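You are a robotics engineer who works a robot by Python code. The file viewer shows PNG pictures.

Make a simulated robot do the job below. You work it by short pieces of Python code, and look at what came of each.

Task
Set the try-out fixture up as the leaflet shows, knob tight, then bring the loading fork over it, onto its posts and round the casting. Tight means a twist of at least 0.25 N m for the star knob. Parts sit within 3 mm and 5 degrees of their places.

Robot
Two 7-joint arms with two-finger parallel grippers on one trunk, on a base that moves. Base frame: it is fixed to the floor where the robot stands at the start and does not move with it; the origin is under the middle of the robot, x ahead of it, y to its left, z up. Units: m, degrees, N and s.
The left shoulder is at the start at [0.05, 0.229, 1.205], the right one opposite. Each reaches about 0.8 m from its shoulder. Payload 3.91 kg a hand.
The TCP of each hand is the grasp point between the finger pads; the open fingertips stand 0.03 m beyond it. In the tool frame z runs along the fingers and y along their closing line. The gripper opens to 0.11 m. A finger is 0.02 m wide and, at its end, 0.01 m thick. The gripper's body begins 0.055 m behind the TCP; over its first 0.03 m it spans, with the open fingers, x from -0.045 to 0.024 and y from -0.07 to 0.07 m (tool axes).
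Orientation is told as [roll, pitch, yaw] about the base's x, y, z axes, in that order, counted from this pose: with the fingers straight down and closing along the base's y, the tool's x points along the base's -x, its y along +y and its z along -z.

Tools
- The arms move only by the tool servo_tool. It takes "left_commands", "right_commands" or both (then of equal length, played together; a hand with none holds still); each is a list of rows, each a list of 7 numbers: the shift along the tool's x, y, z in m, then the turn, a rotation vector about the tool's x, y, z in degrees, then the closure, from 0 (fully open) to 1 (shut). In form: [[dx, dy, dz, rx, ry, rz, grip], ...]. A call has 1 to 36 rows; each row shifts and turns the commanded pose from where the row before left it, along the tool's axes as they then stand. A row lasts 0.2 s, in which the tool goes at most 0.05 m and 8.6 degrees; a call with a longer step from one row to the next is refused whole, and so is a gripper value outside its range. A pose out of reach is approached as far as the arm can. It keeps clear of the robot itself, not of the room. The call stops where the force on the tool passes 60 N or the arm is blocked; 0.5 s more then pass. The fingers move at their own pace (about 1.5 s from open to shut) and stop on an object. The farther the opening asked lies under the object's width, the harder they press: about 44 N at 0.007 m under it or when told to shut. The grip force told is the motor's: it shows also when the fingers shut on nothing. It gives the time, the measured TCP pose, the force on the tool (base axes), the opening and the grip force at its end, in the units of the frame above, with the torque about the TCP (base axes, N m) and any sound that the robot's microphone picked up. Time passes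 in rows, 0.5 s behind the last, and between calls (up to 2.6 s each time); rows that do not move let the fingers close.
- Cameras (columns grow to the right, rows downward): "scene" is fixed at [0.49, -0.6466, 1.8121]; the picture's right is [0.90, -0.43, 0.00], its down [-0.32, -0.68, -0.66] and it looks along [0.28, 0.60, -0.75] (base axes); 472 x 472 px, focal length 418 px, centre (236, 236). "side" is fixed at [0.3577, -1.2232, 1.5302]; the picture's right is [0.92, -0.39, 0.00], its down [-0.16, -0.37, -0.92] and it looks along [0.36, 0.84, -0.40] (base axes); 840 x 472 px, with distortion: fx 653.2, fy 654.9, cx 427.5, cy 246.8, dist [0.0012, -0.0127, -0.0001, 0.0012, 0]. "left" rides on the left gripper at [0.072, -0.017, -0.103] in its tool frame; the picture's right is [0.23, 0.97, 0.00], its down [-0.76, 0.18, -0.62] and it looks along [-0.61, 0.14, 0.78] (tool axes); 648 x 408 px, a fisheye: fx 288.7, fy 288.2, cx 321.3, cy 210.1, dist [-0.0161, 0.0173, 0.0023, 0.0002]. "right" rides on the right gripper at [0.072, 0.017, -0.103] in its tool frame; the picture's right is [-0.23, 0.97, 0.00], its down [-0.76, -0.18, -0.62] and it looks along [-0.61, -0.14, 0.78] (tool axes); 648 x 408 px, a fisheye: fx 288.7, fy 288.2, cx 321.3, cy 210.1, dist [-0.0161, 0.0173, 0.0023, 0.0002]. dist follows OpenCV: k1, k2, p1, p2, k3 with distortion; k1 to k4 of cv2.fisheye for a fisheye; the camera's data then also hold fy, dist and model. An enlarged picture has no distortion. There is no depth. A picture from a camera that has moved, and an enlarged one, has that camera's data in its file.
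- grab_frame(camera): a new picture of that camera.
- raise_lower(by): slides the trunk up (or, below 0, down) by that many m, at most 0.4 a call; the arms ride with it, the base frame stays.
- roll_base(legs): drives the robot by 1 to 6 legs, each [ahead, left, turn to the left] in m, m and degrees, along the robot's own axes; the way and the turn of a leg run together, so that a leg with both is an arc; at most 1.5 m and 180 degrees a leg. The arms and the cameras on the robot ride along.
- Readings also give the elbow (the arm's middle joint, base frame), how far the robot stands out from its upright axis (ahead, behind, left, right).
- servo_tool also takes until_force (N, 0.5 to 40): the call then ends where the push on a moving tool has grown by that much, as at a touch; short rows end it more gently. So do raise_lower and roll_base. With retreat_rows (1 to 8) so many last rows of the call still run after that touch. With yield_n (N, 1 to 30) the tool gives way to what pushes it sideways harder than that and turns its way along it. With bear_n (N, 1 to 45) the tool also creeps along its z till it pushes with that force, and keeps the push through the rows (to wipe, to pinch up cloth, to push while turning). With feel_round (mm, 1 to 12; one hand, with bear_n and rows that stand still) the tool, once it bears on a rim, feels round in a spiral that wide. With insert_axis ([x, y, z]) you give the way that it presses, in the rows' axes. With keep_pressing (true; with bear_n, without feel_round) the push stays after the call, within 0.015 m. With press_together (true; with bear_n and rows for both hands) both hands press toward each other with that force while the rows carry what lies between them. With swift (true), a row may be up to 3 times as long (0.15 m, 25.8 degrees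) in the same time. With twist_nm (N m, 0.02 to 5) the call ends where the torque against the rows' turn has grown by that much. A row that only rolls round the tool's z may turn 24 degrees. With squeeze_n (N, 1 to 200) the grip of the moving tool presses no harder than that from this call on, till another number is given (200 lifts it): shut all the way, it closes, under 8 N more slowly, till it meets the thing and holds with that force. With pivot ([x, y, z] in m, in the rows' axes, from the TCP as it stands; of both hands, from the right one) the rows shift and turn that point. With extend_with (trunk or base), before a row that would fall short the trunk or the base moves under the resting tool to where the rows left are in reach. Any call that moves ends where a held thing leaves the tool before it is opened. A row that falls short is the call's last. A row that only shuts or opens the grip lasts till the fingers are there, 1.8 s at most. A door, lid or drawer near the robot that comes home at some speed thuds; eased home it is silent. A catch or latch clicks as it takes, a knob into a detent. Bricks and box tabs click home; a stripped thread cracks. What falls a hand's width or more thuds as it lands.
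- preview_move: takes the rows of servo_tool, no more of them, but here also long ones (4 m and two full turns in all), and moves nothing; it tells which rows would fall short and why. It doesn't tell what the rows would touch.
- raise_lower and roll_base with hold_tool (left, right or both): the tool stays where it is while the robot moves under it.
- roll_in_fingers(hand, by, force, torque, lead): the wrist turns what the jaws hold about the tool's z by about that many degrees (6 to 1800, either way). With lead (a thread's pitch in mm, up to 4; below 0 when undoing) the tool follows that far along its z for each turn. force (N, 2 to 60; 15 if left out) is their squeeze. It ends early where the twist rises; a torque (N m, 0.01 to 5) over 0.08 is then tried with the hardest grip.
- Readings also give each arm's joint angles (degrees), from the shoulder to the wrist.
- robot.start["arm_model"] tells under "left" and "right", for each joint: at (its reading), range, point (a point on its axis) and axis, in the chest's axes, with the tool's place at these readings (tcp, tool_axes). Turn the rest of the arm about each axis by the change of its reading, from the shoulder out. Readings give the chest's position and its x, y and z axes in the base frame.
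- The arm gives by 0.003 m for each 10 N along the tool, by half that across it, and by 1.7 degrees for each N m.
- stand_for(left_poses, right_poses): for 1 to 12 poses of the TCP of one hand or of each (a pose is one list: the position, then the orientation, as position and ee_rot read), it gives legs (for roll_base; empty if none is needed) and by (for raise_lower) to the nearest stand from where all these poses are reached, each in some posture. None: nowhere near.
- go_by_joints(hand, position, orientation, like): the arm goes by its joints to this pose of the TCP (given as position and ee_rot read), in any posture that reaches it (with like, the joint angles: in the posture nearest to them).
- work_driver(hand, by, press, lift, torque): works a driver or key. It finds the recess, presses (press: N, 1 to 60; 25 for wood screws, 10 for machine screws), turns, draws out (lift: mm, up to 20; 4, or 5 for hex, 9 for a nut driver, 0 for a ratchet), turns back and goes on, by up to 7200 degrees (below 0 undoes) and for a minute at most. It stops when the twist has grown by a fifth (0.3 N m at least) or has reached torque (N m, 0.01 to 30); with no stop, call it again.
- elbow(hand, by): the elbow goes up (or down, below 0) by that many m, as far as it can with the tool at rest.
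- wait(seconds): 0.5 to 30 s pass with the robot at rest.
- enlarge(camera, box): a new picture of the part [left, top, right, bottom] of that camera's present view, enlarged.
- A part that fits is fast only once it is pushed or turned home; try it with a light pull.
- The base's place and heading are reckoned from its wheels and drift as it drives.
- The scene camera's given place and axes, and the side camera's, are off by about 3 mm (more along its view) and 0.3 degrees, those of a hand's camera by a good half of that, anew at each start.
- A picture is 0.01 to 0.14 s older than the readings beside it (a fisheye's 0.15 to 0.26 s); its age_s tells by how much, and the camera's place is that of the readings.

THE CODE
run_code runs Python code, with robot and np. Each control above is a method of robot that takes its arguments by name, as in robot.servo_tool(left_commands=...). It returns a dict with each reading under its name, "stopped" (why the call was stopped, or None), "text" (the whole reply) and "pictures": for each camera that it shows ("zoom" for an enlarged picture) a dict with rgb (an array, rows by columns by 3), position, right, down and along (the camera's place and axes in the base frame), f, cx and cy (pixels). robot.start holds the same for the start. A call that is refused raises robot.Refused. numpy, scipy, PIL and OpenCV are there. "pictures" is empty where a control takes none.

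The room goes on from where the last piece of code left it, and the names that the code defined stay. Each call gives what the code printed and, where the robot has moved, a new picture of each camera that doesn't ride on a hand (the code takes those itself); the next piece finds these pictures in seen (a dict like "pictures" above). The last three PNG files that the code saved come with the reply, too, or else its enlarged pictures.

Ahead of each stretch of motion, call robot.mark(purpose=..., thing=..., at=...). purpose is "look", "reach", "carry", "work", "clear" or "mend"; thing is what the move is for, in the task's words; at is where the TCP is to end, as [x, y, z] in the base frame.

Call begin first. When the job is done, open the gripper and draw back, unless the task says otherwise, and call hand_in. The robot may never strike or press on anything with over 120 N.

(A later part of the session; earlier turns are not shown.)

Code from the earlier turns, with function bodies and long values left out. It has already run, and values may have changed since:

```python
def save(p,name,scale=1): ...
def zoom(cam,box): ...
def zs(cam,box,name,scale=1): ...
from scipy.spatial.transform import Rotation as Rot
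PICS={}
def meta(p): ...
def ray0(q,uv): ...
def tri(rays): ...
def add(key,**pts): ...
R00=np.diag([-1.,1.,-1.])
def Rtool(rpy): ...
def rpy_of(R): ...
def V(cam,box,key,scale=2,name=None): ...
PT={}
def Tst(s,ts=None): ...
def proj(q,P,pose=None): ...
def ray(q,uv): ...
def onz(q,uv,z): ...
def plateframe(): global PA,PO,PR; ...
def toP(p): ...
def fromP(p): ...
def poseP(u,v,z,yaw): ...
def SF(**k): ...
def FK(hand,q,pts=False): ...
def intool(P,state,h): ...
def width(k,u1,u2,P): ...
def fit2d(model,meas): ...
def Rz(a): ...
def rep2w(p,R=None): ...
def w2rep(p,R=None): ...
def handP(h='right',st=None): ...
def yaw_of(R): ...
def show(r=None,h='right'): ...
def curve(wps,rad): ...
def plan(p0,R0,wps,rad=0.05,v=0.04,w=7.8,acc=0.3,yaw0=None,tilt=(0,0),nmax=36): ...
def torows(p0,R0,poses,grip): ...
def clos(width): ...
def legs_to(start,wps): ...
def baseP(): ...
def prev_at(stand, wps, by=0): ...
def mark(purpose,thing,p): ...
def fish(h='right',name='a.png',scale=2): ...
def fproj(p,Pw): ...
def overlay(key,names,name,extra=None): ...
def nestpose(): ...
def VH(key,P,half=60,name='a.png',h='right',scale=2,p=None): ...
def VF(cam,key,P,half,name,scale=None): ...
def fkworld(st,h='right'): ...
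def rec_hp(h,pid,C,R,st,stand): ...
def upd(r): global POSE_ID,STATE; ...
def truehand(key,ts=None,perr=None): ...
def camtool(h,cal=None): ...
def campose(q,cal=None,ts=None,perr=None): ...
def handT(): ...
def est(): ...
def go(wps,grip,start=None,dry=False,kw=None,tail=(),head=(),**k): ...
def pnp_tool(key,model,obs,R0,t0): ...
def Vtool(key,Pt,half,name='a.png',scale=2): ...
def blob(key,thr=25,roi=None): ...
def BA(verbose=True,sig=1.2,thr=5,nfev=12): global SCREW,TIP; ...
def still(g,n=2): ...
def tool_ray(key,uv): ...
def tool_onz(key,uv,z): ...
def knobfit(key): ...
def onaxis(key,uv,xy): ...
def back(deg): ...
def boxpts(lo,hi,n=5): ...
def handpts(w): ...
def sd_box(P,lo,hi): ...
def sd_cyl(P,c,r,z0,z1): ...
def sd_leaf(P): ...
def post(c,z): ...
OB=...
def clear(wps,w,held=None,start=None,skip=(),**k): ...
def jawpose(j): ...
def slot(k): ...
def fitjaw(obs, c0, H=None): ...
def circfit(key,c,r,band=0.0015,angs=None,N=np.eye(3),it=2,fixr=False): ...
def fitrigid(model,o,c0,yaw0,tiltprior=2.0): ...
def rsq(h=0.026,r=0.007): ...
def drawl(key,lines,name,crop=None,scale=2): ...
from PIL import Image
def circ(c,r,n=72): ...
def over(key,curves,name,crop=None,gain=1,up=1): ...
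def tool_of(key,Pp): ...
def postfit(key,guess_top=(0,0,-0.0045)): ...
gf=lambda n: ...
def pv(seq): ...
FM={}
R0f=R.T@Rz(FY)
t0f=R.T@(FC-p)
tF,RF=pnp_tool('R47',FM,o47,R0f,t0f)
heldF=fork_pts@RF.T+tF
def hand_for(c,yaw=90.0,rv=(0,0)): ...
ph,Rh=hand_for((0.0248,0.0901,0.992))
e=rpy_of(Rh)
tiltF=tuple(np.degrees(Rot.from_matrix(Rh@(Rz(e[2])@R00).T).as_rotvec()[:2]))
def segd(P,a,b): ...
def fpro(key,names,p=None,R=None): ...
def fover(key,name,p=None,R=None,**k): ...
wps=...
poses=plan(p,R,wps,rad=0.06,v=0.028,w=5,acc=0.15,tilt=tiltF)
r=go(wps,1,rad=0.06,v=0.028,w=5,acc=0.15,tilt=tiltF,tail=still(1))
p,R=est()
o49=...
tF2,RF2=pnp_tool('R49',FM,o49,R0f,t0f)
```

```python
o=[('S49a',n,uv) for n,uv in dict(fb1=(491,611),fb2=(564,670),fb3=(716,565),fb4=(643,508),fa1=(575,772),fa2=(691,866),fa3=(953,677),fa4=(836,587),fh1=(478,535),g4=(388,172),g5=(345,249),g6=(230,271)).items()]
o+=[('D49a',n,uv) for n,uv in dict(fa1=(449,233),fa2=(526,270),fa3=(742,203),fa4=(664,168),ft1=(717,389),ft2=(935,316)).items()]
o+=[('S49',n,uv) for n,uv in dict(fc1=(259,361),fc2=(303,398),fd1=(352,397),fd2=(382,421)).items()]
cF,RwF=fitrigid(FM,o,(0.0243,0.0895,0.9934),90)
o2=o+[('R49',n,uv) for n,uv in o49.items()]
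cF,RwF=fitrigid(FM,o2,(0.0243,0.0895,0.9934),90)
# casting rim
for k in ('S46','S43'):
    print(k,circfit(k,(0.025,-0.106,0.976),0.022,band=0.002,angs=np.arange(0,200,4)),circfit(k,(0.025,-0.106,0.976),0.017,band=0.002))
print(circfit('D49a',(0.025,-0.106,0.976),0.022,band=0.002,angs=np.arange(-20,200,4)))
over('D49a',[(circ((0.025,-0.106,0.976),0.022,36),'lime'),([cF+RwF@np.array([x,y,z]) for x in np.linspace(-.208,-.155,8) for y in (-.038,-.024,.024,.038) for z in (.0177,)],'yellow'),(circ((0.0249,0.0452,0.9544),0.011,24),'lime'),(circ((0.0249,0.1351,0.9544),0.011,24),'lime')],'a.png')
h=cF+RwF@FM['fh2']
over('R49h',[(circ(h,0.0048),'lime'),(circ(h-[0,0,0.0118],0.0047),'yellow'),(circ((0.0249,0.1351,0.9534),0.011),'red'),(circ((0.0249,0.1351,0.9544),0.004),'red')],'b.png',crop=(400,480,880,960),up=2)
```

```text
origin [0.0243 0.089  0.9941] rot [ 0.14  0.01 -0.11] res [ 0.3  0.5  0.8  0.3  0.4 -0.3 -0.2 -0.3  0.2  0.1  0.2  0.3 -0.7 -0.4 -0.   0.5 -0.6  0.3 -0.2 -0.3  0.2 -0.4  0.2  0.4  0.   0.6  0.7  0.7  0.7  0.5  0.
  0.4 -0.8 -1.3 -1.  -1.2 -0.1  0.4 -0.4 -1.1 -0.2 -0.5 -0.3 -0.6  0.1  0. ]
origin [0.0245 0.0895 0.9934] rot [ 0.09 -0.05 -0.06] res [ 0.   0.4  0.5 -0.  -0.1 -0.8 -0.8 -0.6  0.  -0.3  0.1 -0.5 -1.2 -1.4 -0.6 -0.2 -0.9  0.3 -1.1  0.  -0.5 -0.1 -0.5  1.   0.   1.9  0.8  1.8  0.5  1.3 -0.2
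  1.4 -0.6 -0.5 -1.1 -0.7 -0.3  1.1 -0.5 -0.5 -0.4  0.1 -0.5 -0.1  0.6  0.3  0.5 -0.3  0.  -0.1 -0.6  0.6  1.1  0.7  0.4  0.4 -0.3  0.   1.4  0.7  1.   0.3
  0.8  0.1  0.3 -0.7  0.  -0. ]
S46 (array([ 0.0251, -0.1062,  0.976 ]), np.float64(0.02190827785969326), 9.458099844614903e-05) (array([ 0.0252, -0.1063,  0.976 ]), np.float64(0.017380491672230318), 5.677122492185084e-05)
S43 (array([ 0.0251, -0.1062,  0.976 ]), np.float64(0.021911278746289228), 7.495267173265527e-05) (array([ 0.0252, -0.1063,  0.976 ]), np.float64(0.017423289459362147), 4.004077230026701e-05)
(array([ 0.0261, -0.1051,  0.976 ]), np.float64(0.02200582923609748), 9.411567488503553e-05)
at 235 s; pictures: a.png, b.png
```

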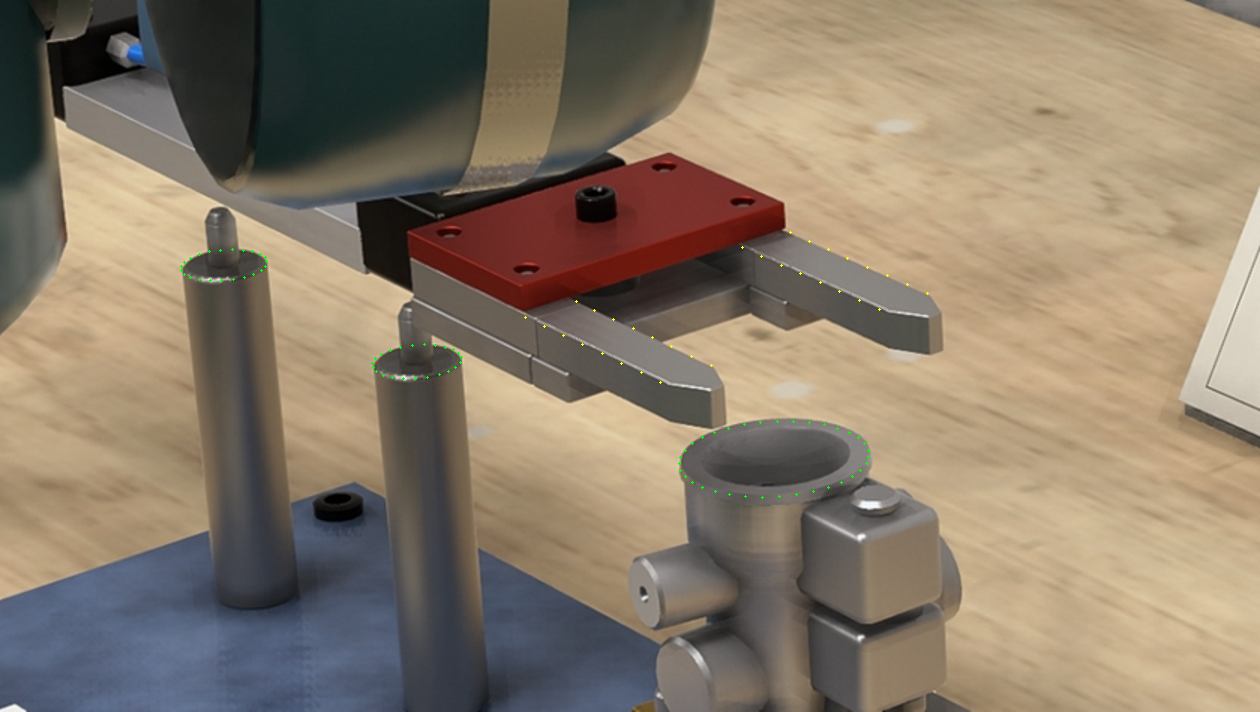

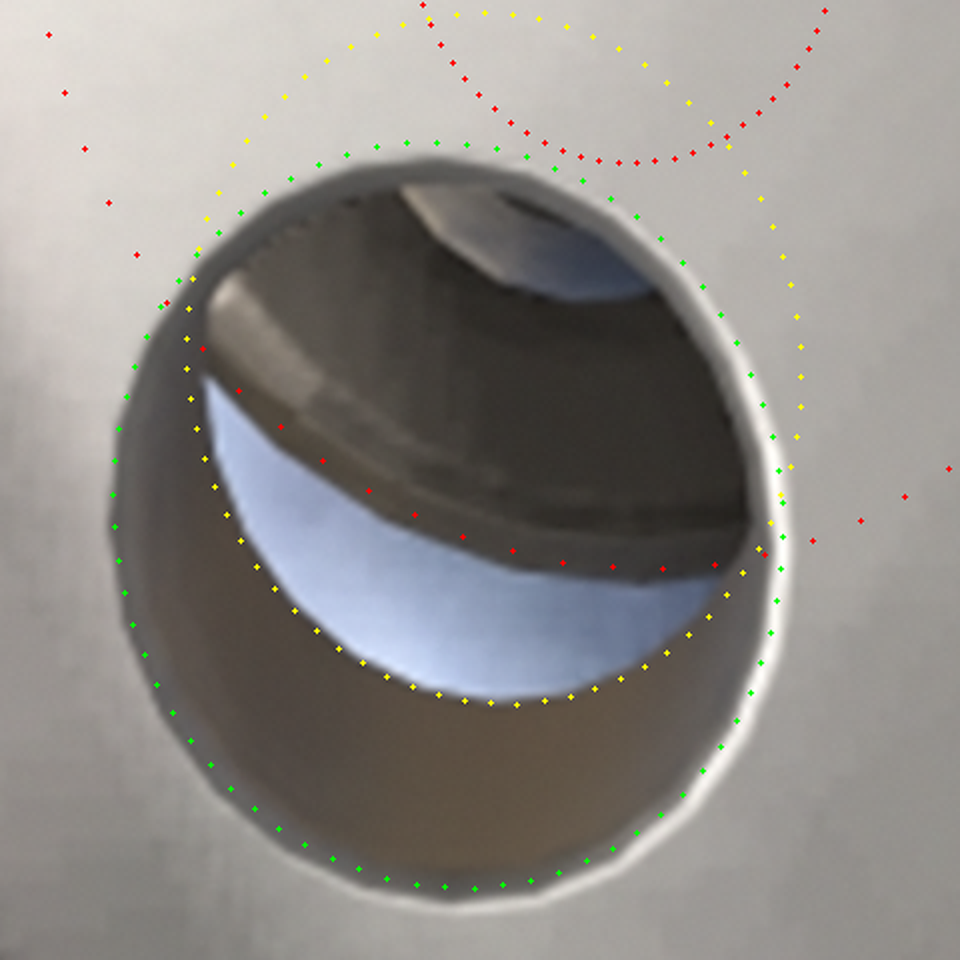

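```python
p,R=est()
cN=np.array([0.0244,0.0893,0.9936]); rotN=np.array([0.11,-0.02,-0.10])
dR=Rot.from_rotvec(np.radians(-rotN)).as_matrix()
Rh=dR@R; eh=rpy_of(Rh); tl=tuple(np.degrees(Rot.from_matrix(Rh@(Rz(eh[2])@R00).T).as_rotvec()[:2]))
def ph_for(z): return np.array([0.0249,0.0901,z])-dR@(cN-p)
a=ph_for(0.981); b=ph_for(0.9495); print(a,b,eh,tl)
wps=[(*a,eh[2]),(*b,eh[2])]
poses=plan(p,R,wps,v=0.0038,acc=0.4,rad=0.004,tilt=tl)
loc=R.T@(cN-p); print(np.round([x[0]+x[1]@loc for x in poses],4))
mark('carry','loading fork',ph_for(0.9544))
r=go(wps,1,v=0.0038,acc=0.4,rad=0.004,tilt=tl,kw=dict(until_force=10))
_=VH('R50h',fromP(np.array([0.025,0.135,0.966])),30,'a.png')
_=VF('side','D50',fromP(np.array([0.025,-0.01,0.965])),50,'b.png')
_=VF('scene','S50',fromP(np.array([0.025,0.02,0.975])),50,'c.png')
```

```text
[0.025  0.0899 1.0471] [0.025  0.0899 1.0156] [  0.0032  -0.0609 -90.1916] (np.float64(-0.060939006293913425), np.float64(-0.002980854741701554))
[[0.0244 0.0894 0.9927]
 [0.0245 0.0895 0.9902]
 [0.0247 0.0898 0.9865]
 [0.0248 0.09   0.9828]
 [0.0249 0.0901 0.9791]
 [0.0249 0.0901 0.9753]
 [0.0249 0.0901 0.9716]
 [0.0249 0.0901 0.9678]
 [0.0249 0.0901 0.9641]
 [0.0249 0.0901 0.9603]
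 [0.0249 0.0901 0.9566]
 [0.0249 0.0901 0.9529]
 [0.0249 0.0901 0.9504]
 [0.0249 0.0901 0.9495]]
t 238.6 stop stopped in row 14 (right hand): the force on the tool changed by as much as was asked; the commanded pose now lies on the row's line, as far along as the tool got | P [0.0255 0.0903 1.0199] rpy [  0.     0.   -90.13] F [  1.9  -0.8 -15.6] T [ 0.09 -0.09 -0.06] w 0.0543 gf 43.5
   q [70.7, 40.6, -69.9, 76.2, -105.9, 93.3, 10.7] elbow [ 0.0614 -0.2041  1.2015] chest z 1.2752
    ["right joints allow a turn about the tool's z of: [170.0, -180.0]", "stopped in row 14 (right hand): the force on the tool changed by as much as was asked; the commanded pose now lies on the row's line, as far along as the tool got"]
   est [0.0254 0.0903 1.0207] [ -0.     0.01 -90.09] aim [  0.025    0.0899   1.0156 -90.1916]
at 239 s; pictures: scene, side, a.png, b.png, c.png
```

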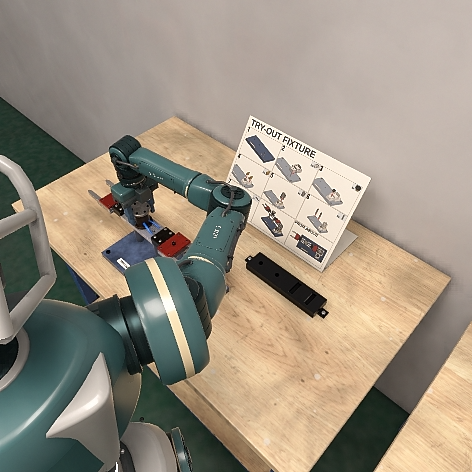

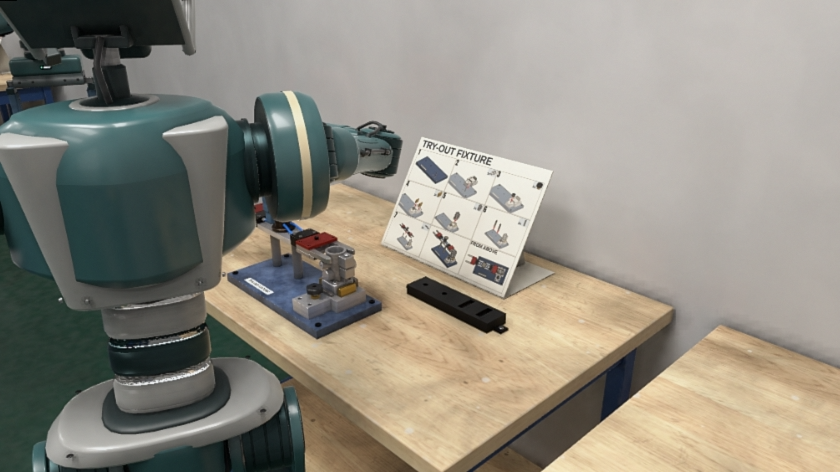

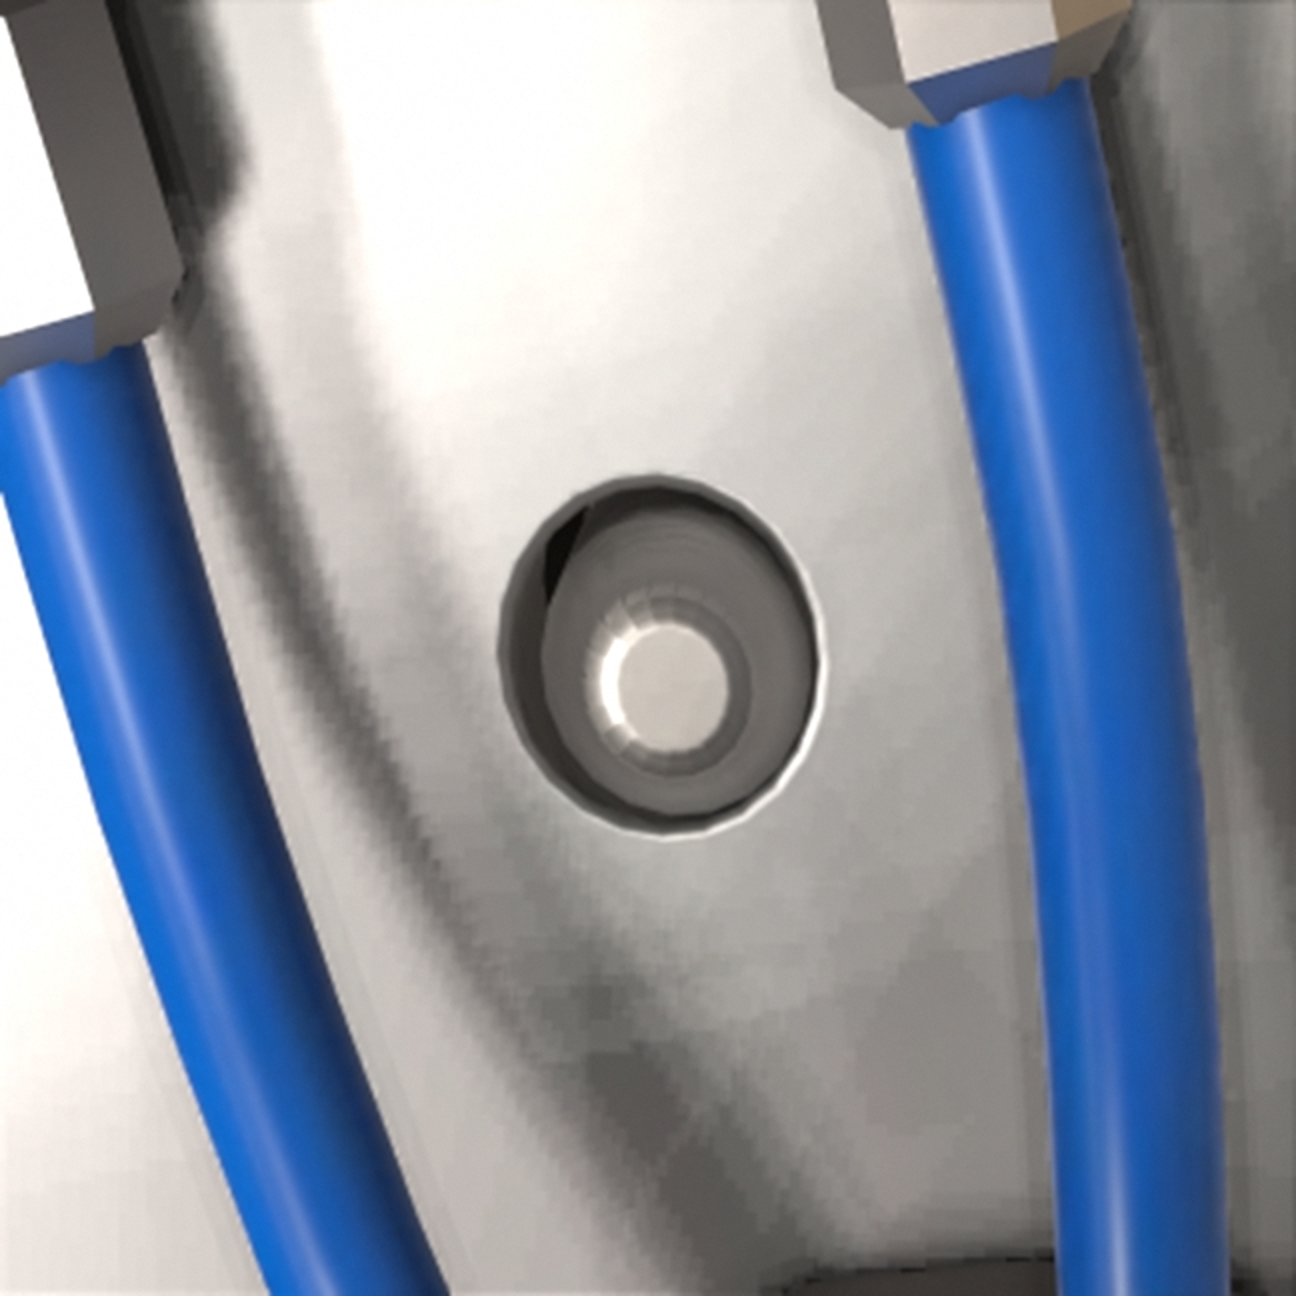

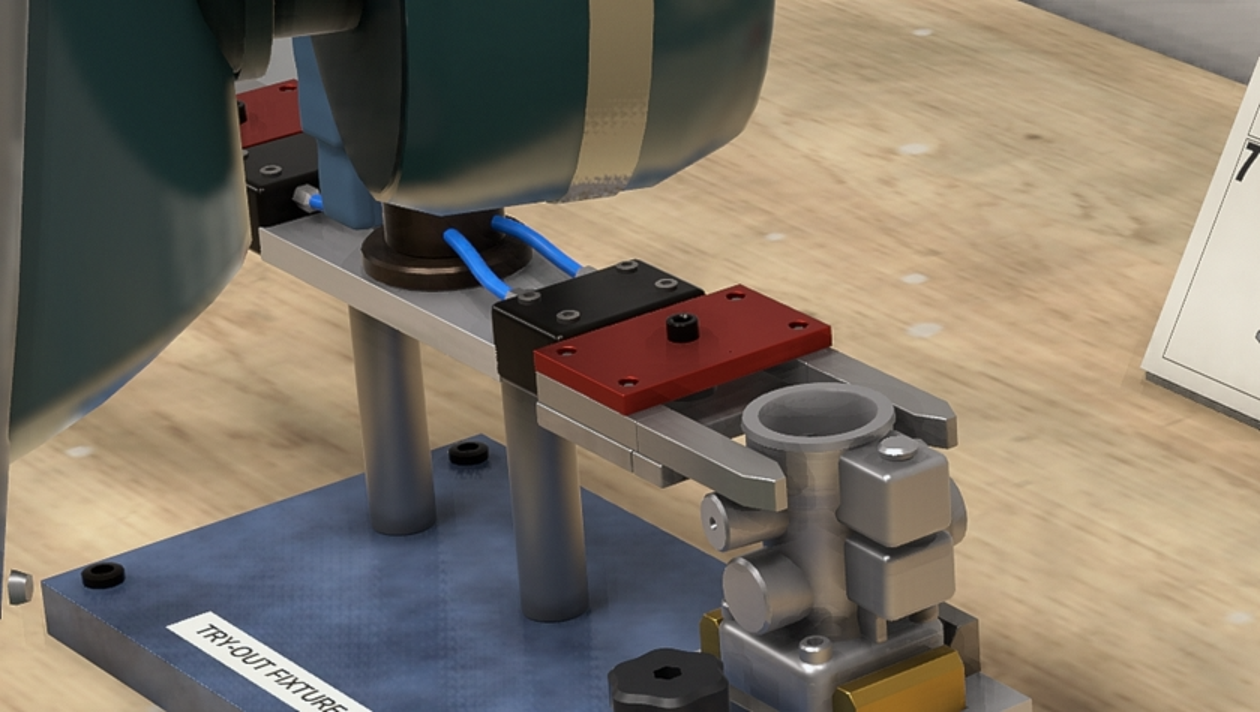

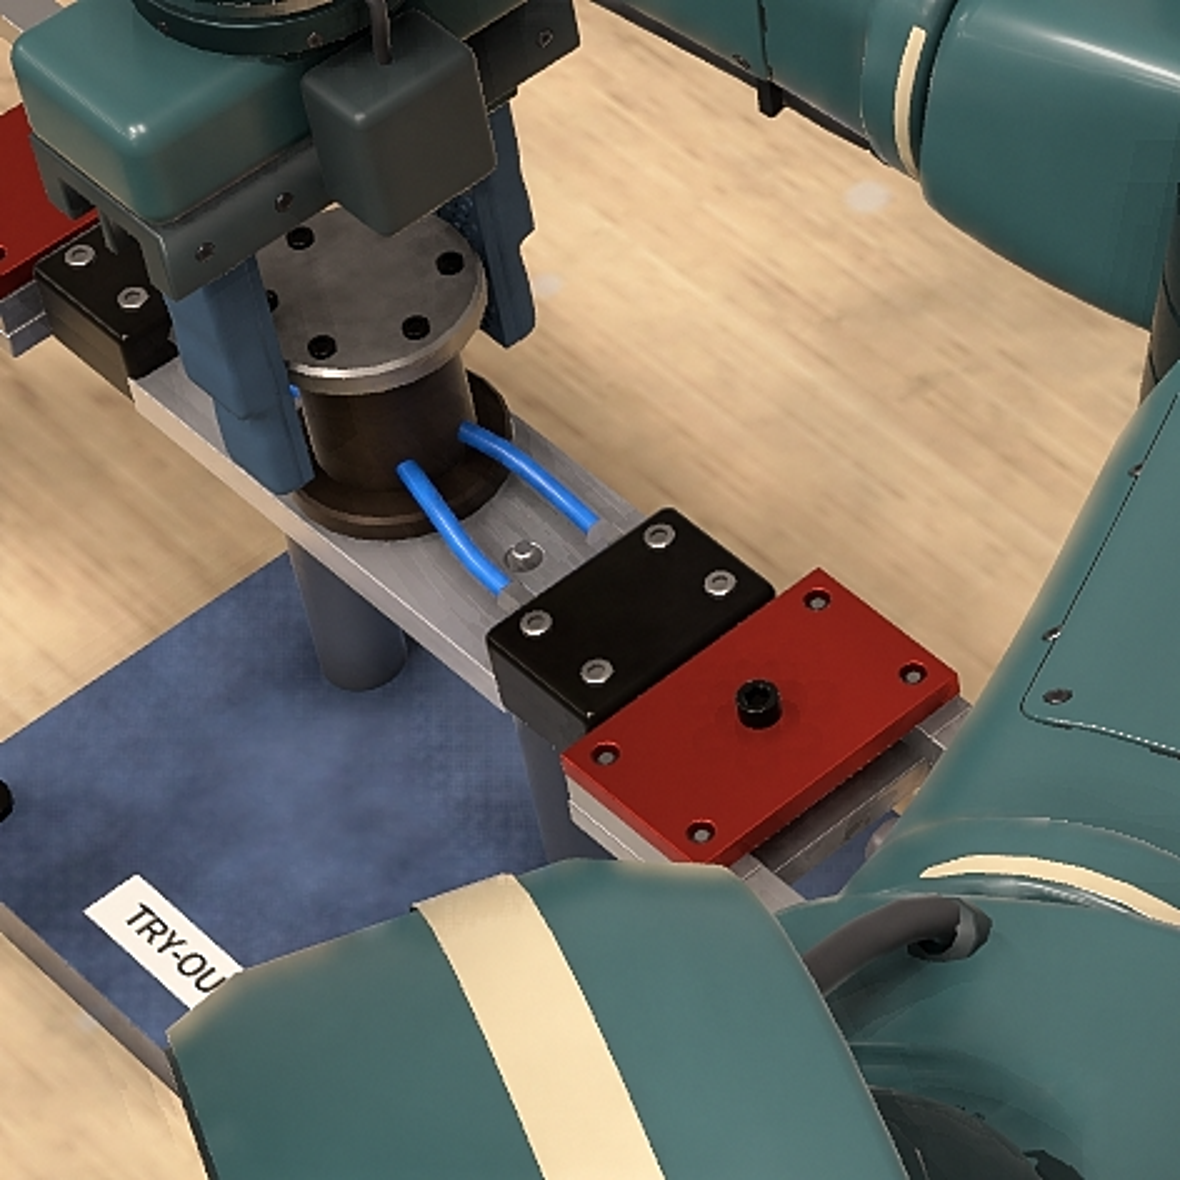

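```python
p,R=est(); yy=rpy_of(R)[2]
end=(-0.03,0.02,1.17,yy)
mark('clear','loading fork',end)
g5=clos(0.09)
wps=[(p[0],p[1],1.125,yy),end]
print(np.round([x[0] for x in plan(p,R,wps,rad=0.04,v=0.03,acc=0.25)],3))
r=go(wps,g5,rad=0.04,v=0.03,acc=0.25,head=[[0,0,0,0,0,0,g5]],tail=still(g5,1))
_=VF('side','D51',fromP(np.array([0.025,0.0,0.93])),75,'a.png')
_=VF('scene','S51',fromP(np.array([0.025,0.06,0.95])),85,'b.png')
pp=robot.grab_frame(camera='right')['pictures']['right']; Image.fromarray(pp['rgb']).resize((1296,816),Image.LANCZOS).save('c.png')
```

```text
[[ 0.025  0.09   1.025]
 [ 0.025  0.09   1.037]
 [ 0.025  0.09   1.055]
 [ 0.025  0.09   1.079]
 [ 0.024  0.088  1.106]
 [ 0.016  0.078  1.128]
 [ 0.002  0.061  1.144]
 [-0.011  0.044  1.155]
 [-0.021  0.031  1.163]
 [-0.027  0.023  1.168]
 [-0.03   0.02   1.17 ]]
t 242.4 stop None | P [-0.0324  0.0198  1.1702] rpy [  0.     0.   -90.13] F [ 0.6 -0.6 -0.2] T [ 0.01 -0.04  0.01] w 0.0902 gf 0.0
   q [89.5, 50.3, -74.0, 100.1, -87.5, 105.4, 28.2] elbow [ 0.0864 -0.246   1.2769] chest z 1.2764
    ["right joints allow a turn about the tool's z of: [140.0, -200.0]"]
   est [-0.0325  0.0199  1.1708] [  0.01  -0.02 -90.08] aim [ -0.03     0.02     1.17   -90.0875]
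at 242 s; pictures: scene, side, a.png, b.png, c.png
```

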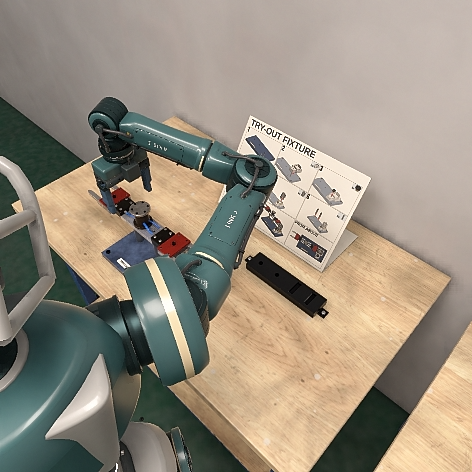

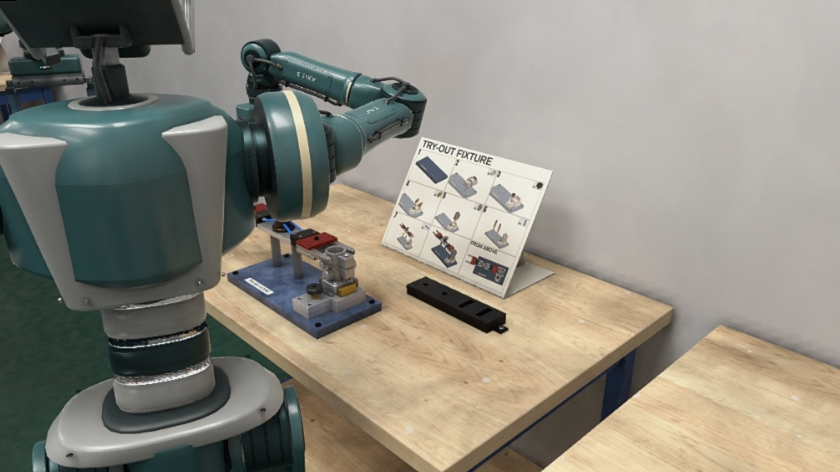

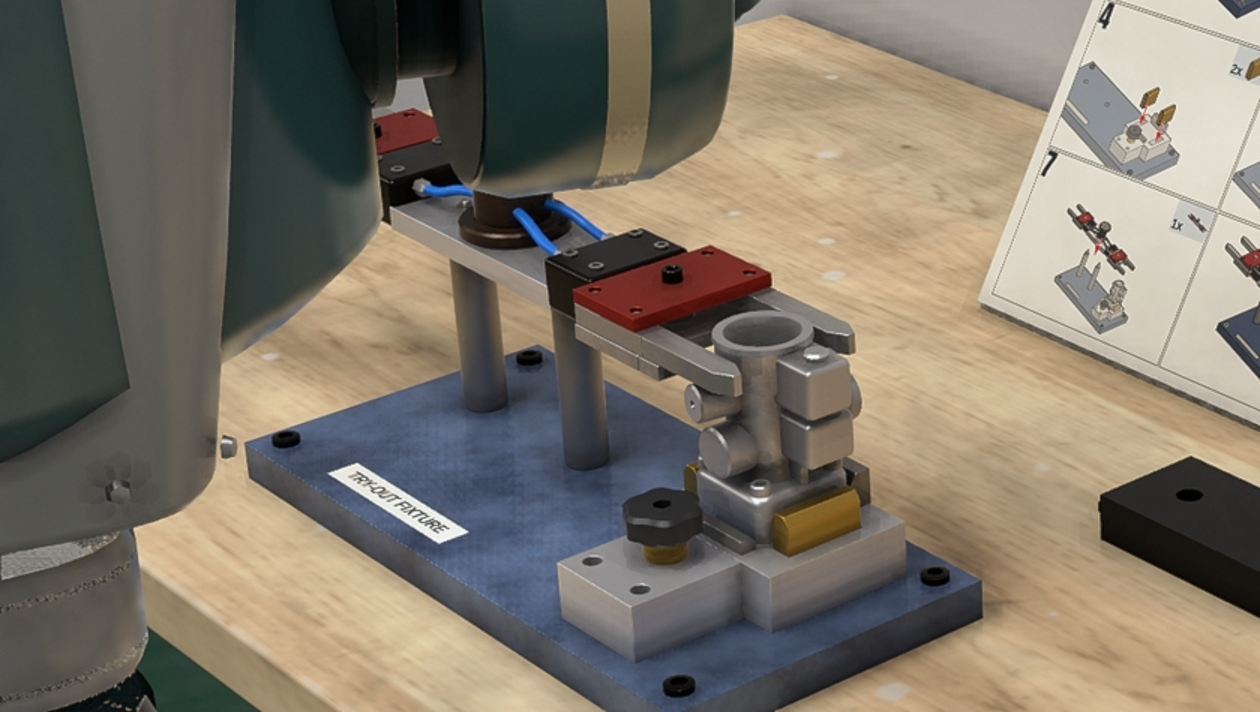

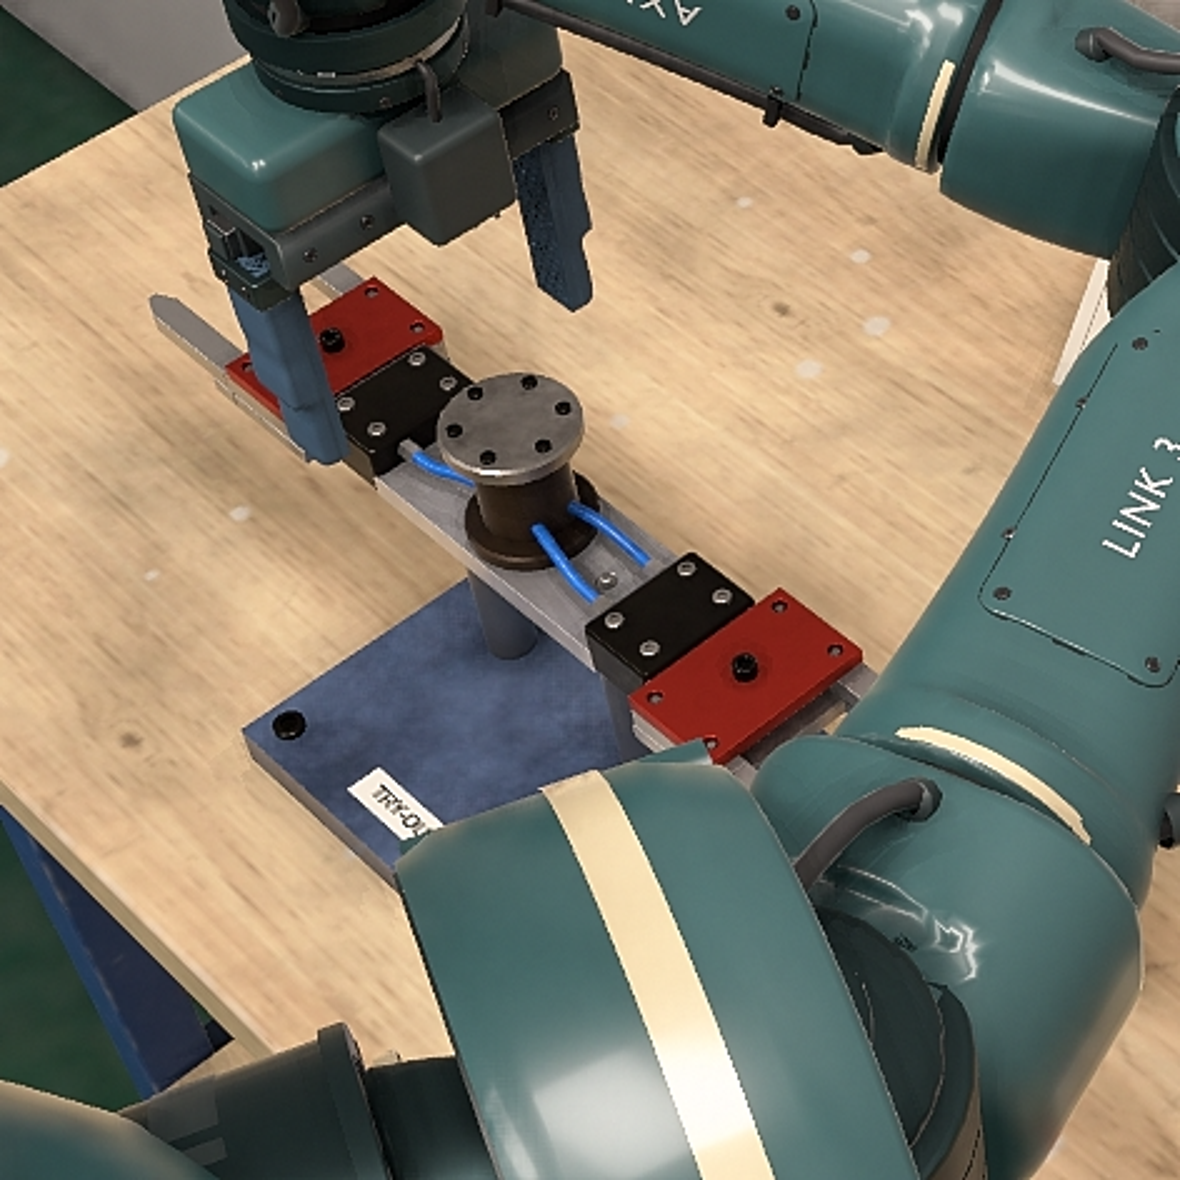

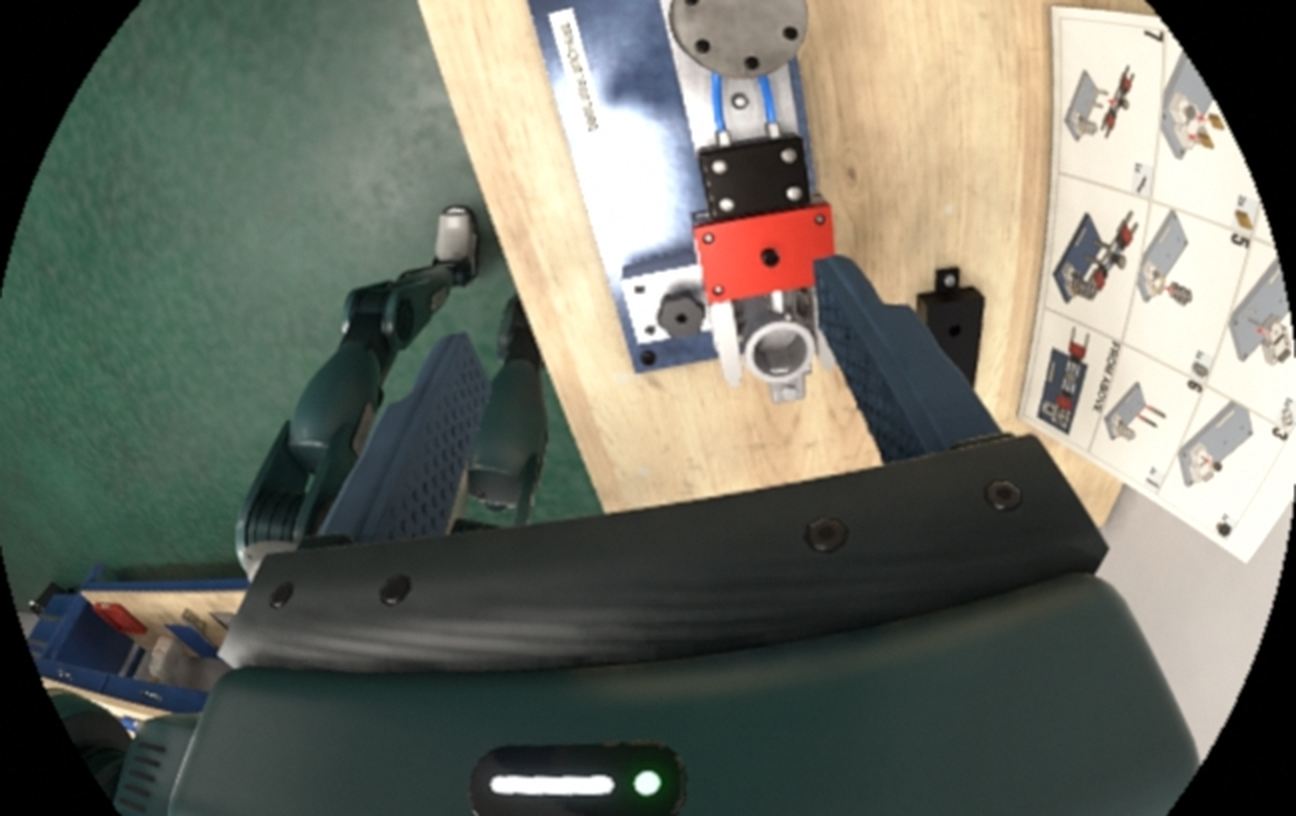

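```python
o=[('S51',n,uv) for n,uv in dict(fb1=(614,621),fb2=(649,649),fb3=(722,597),fb4=(686,569),fa1=(654,697),fa3=(835,650),fa4=(779,607),fd1=(346,404),fd2=(376,429),fd3=(448,383),fd4=(417,358),fc3=(417,327),fc4=(372,292),g1=(454,430),g2=(475,393),g3=(529,382),g4=(563,408),g5=(543,446),g6=(487,457)).items()]
o+=[('D51',n,uv) for n,uv in dict(fa1=(594,290),fa2=(635,311),fa3=(749,272),fa4=(708,252),fb1=(570,253),fb2=(596,265),fb3=(662,244),fb4=(635,233),fd2=(398,169)).items()]
cF,RwF=fitrigid(FM,o,(0.025,0.090,0.9544),90)
_=VF('side','D51c',fromP(np.array([0.015,-0.09,0.925])),42,'a.png')
print('rim',circfit('D51c',(0.026,-0.105,0.976),0.022,band=0.001,angs=np.arange(-20,200,4)))
_=VF('side','D51l',fromP(np.array([0.335,-0.19,0.878])),50,'b.png')
_=VH('R51',fromP(np.array([0.015,-0.05,0.95])),95,'c.png')
```

```text
origin [0.0245 0.0899 0.9555] rot [-0.04 -0.23  0.  ] res [-0.3 -1.1  0.2 -0.4 -0.3 -0.5  0.1 -0.3  0.5  1.3  0.5  0.5  0.3  0.1 -0.3 -0.4  0.7 -0.4  0.4  0.   0.3  0.7  0.8  0.7 -0.1  0.3 -0.6  0.4 -0.5 -0.2 -0.3
 -0.3 -0.3 -0.2 -0.4 -0.3  0.3  0.2  0.6  0.3  0.7 -0.2  0.2  0.6 -0.4  1.2 -0.4 -0.5 -0.4  0.2 -0.9  0.1 -0.1 -1.2 -0.2 -0.5 -0.  -0.1]
rim (array([ 0.026, -0.105,  0.976]), np.float64(0.022016918172660205), 8.727201913099475e-05)
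at 242 s; pictures: a.png, b.png, c.png
```

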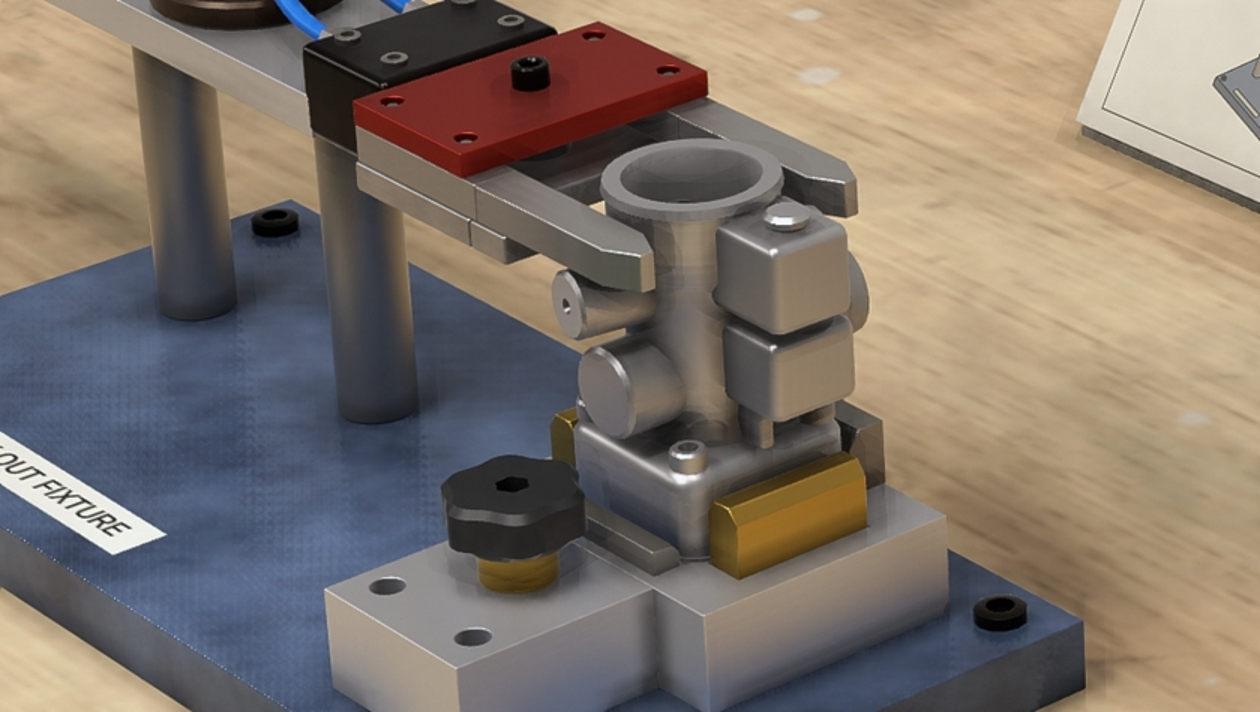

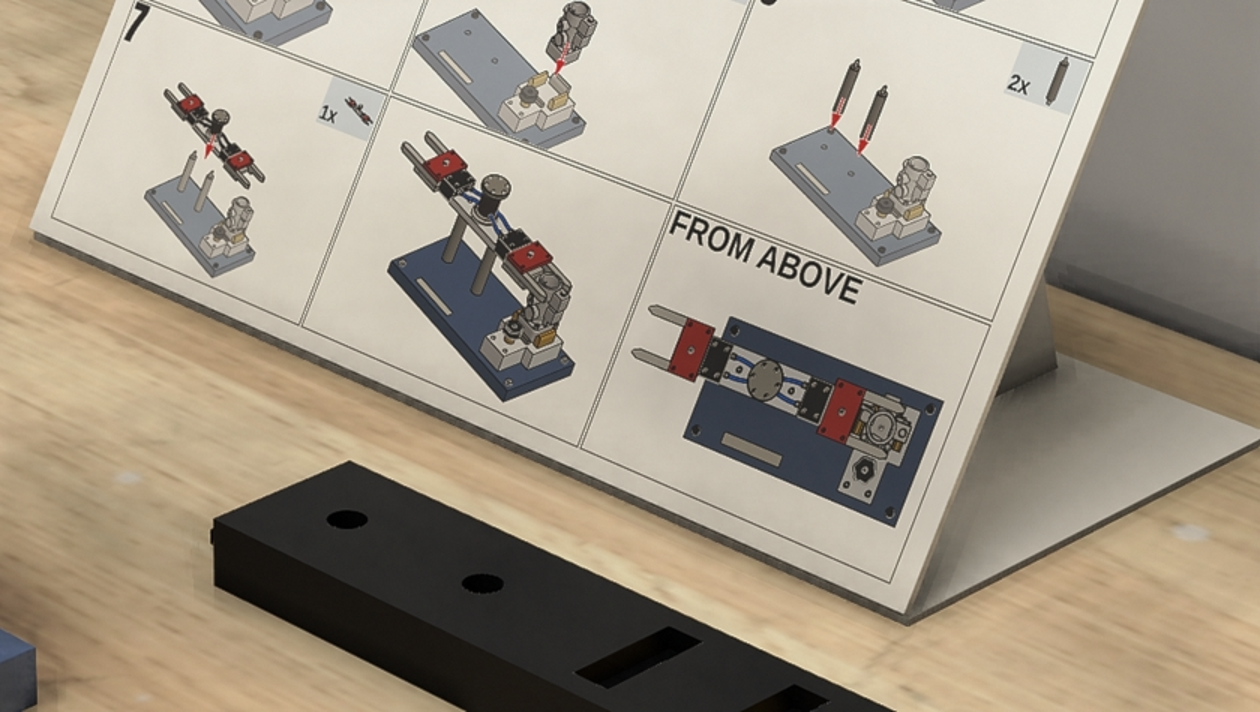

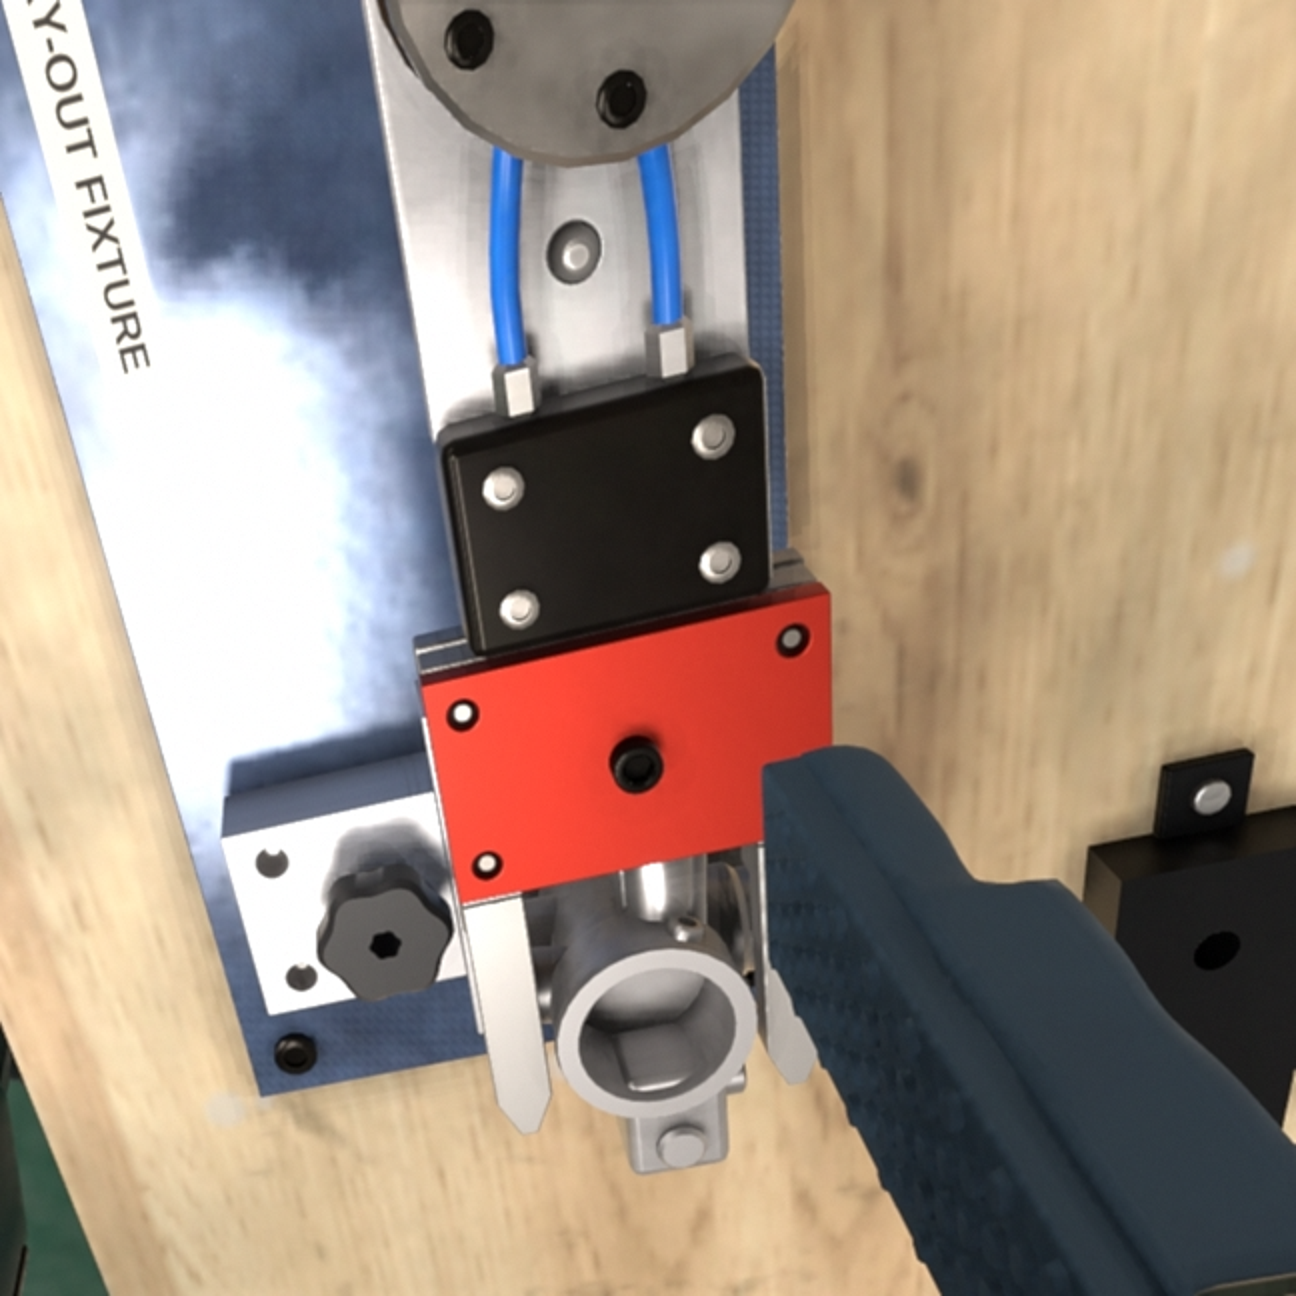

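Request:
hand_in()

```text
Handed in.
```

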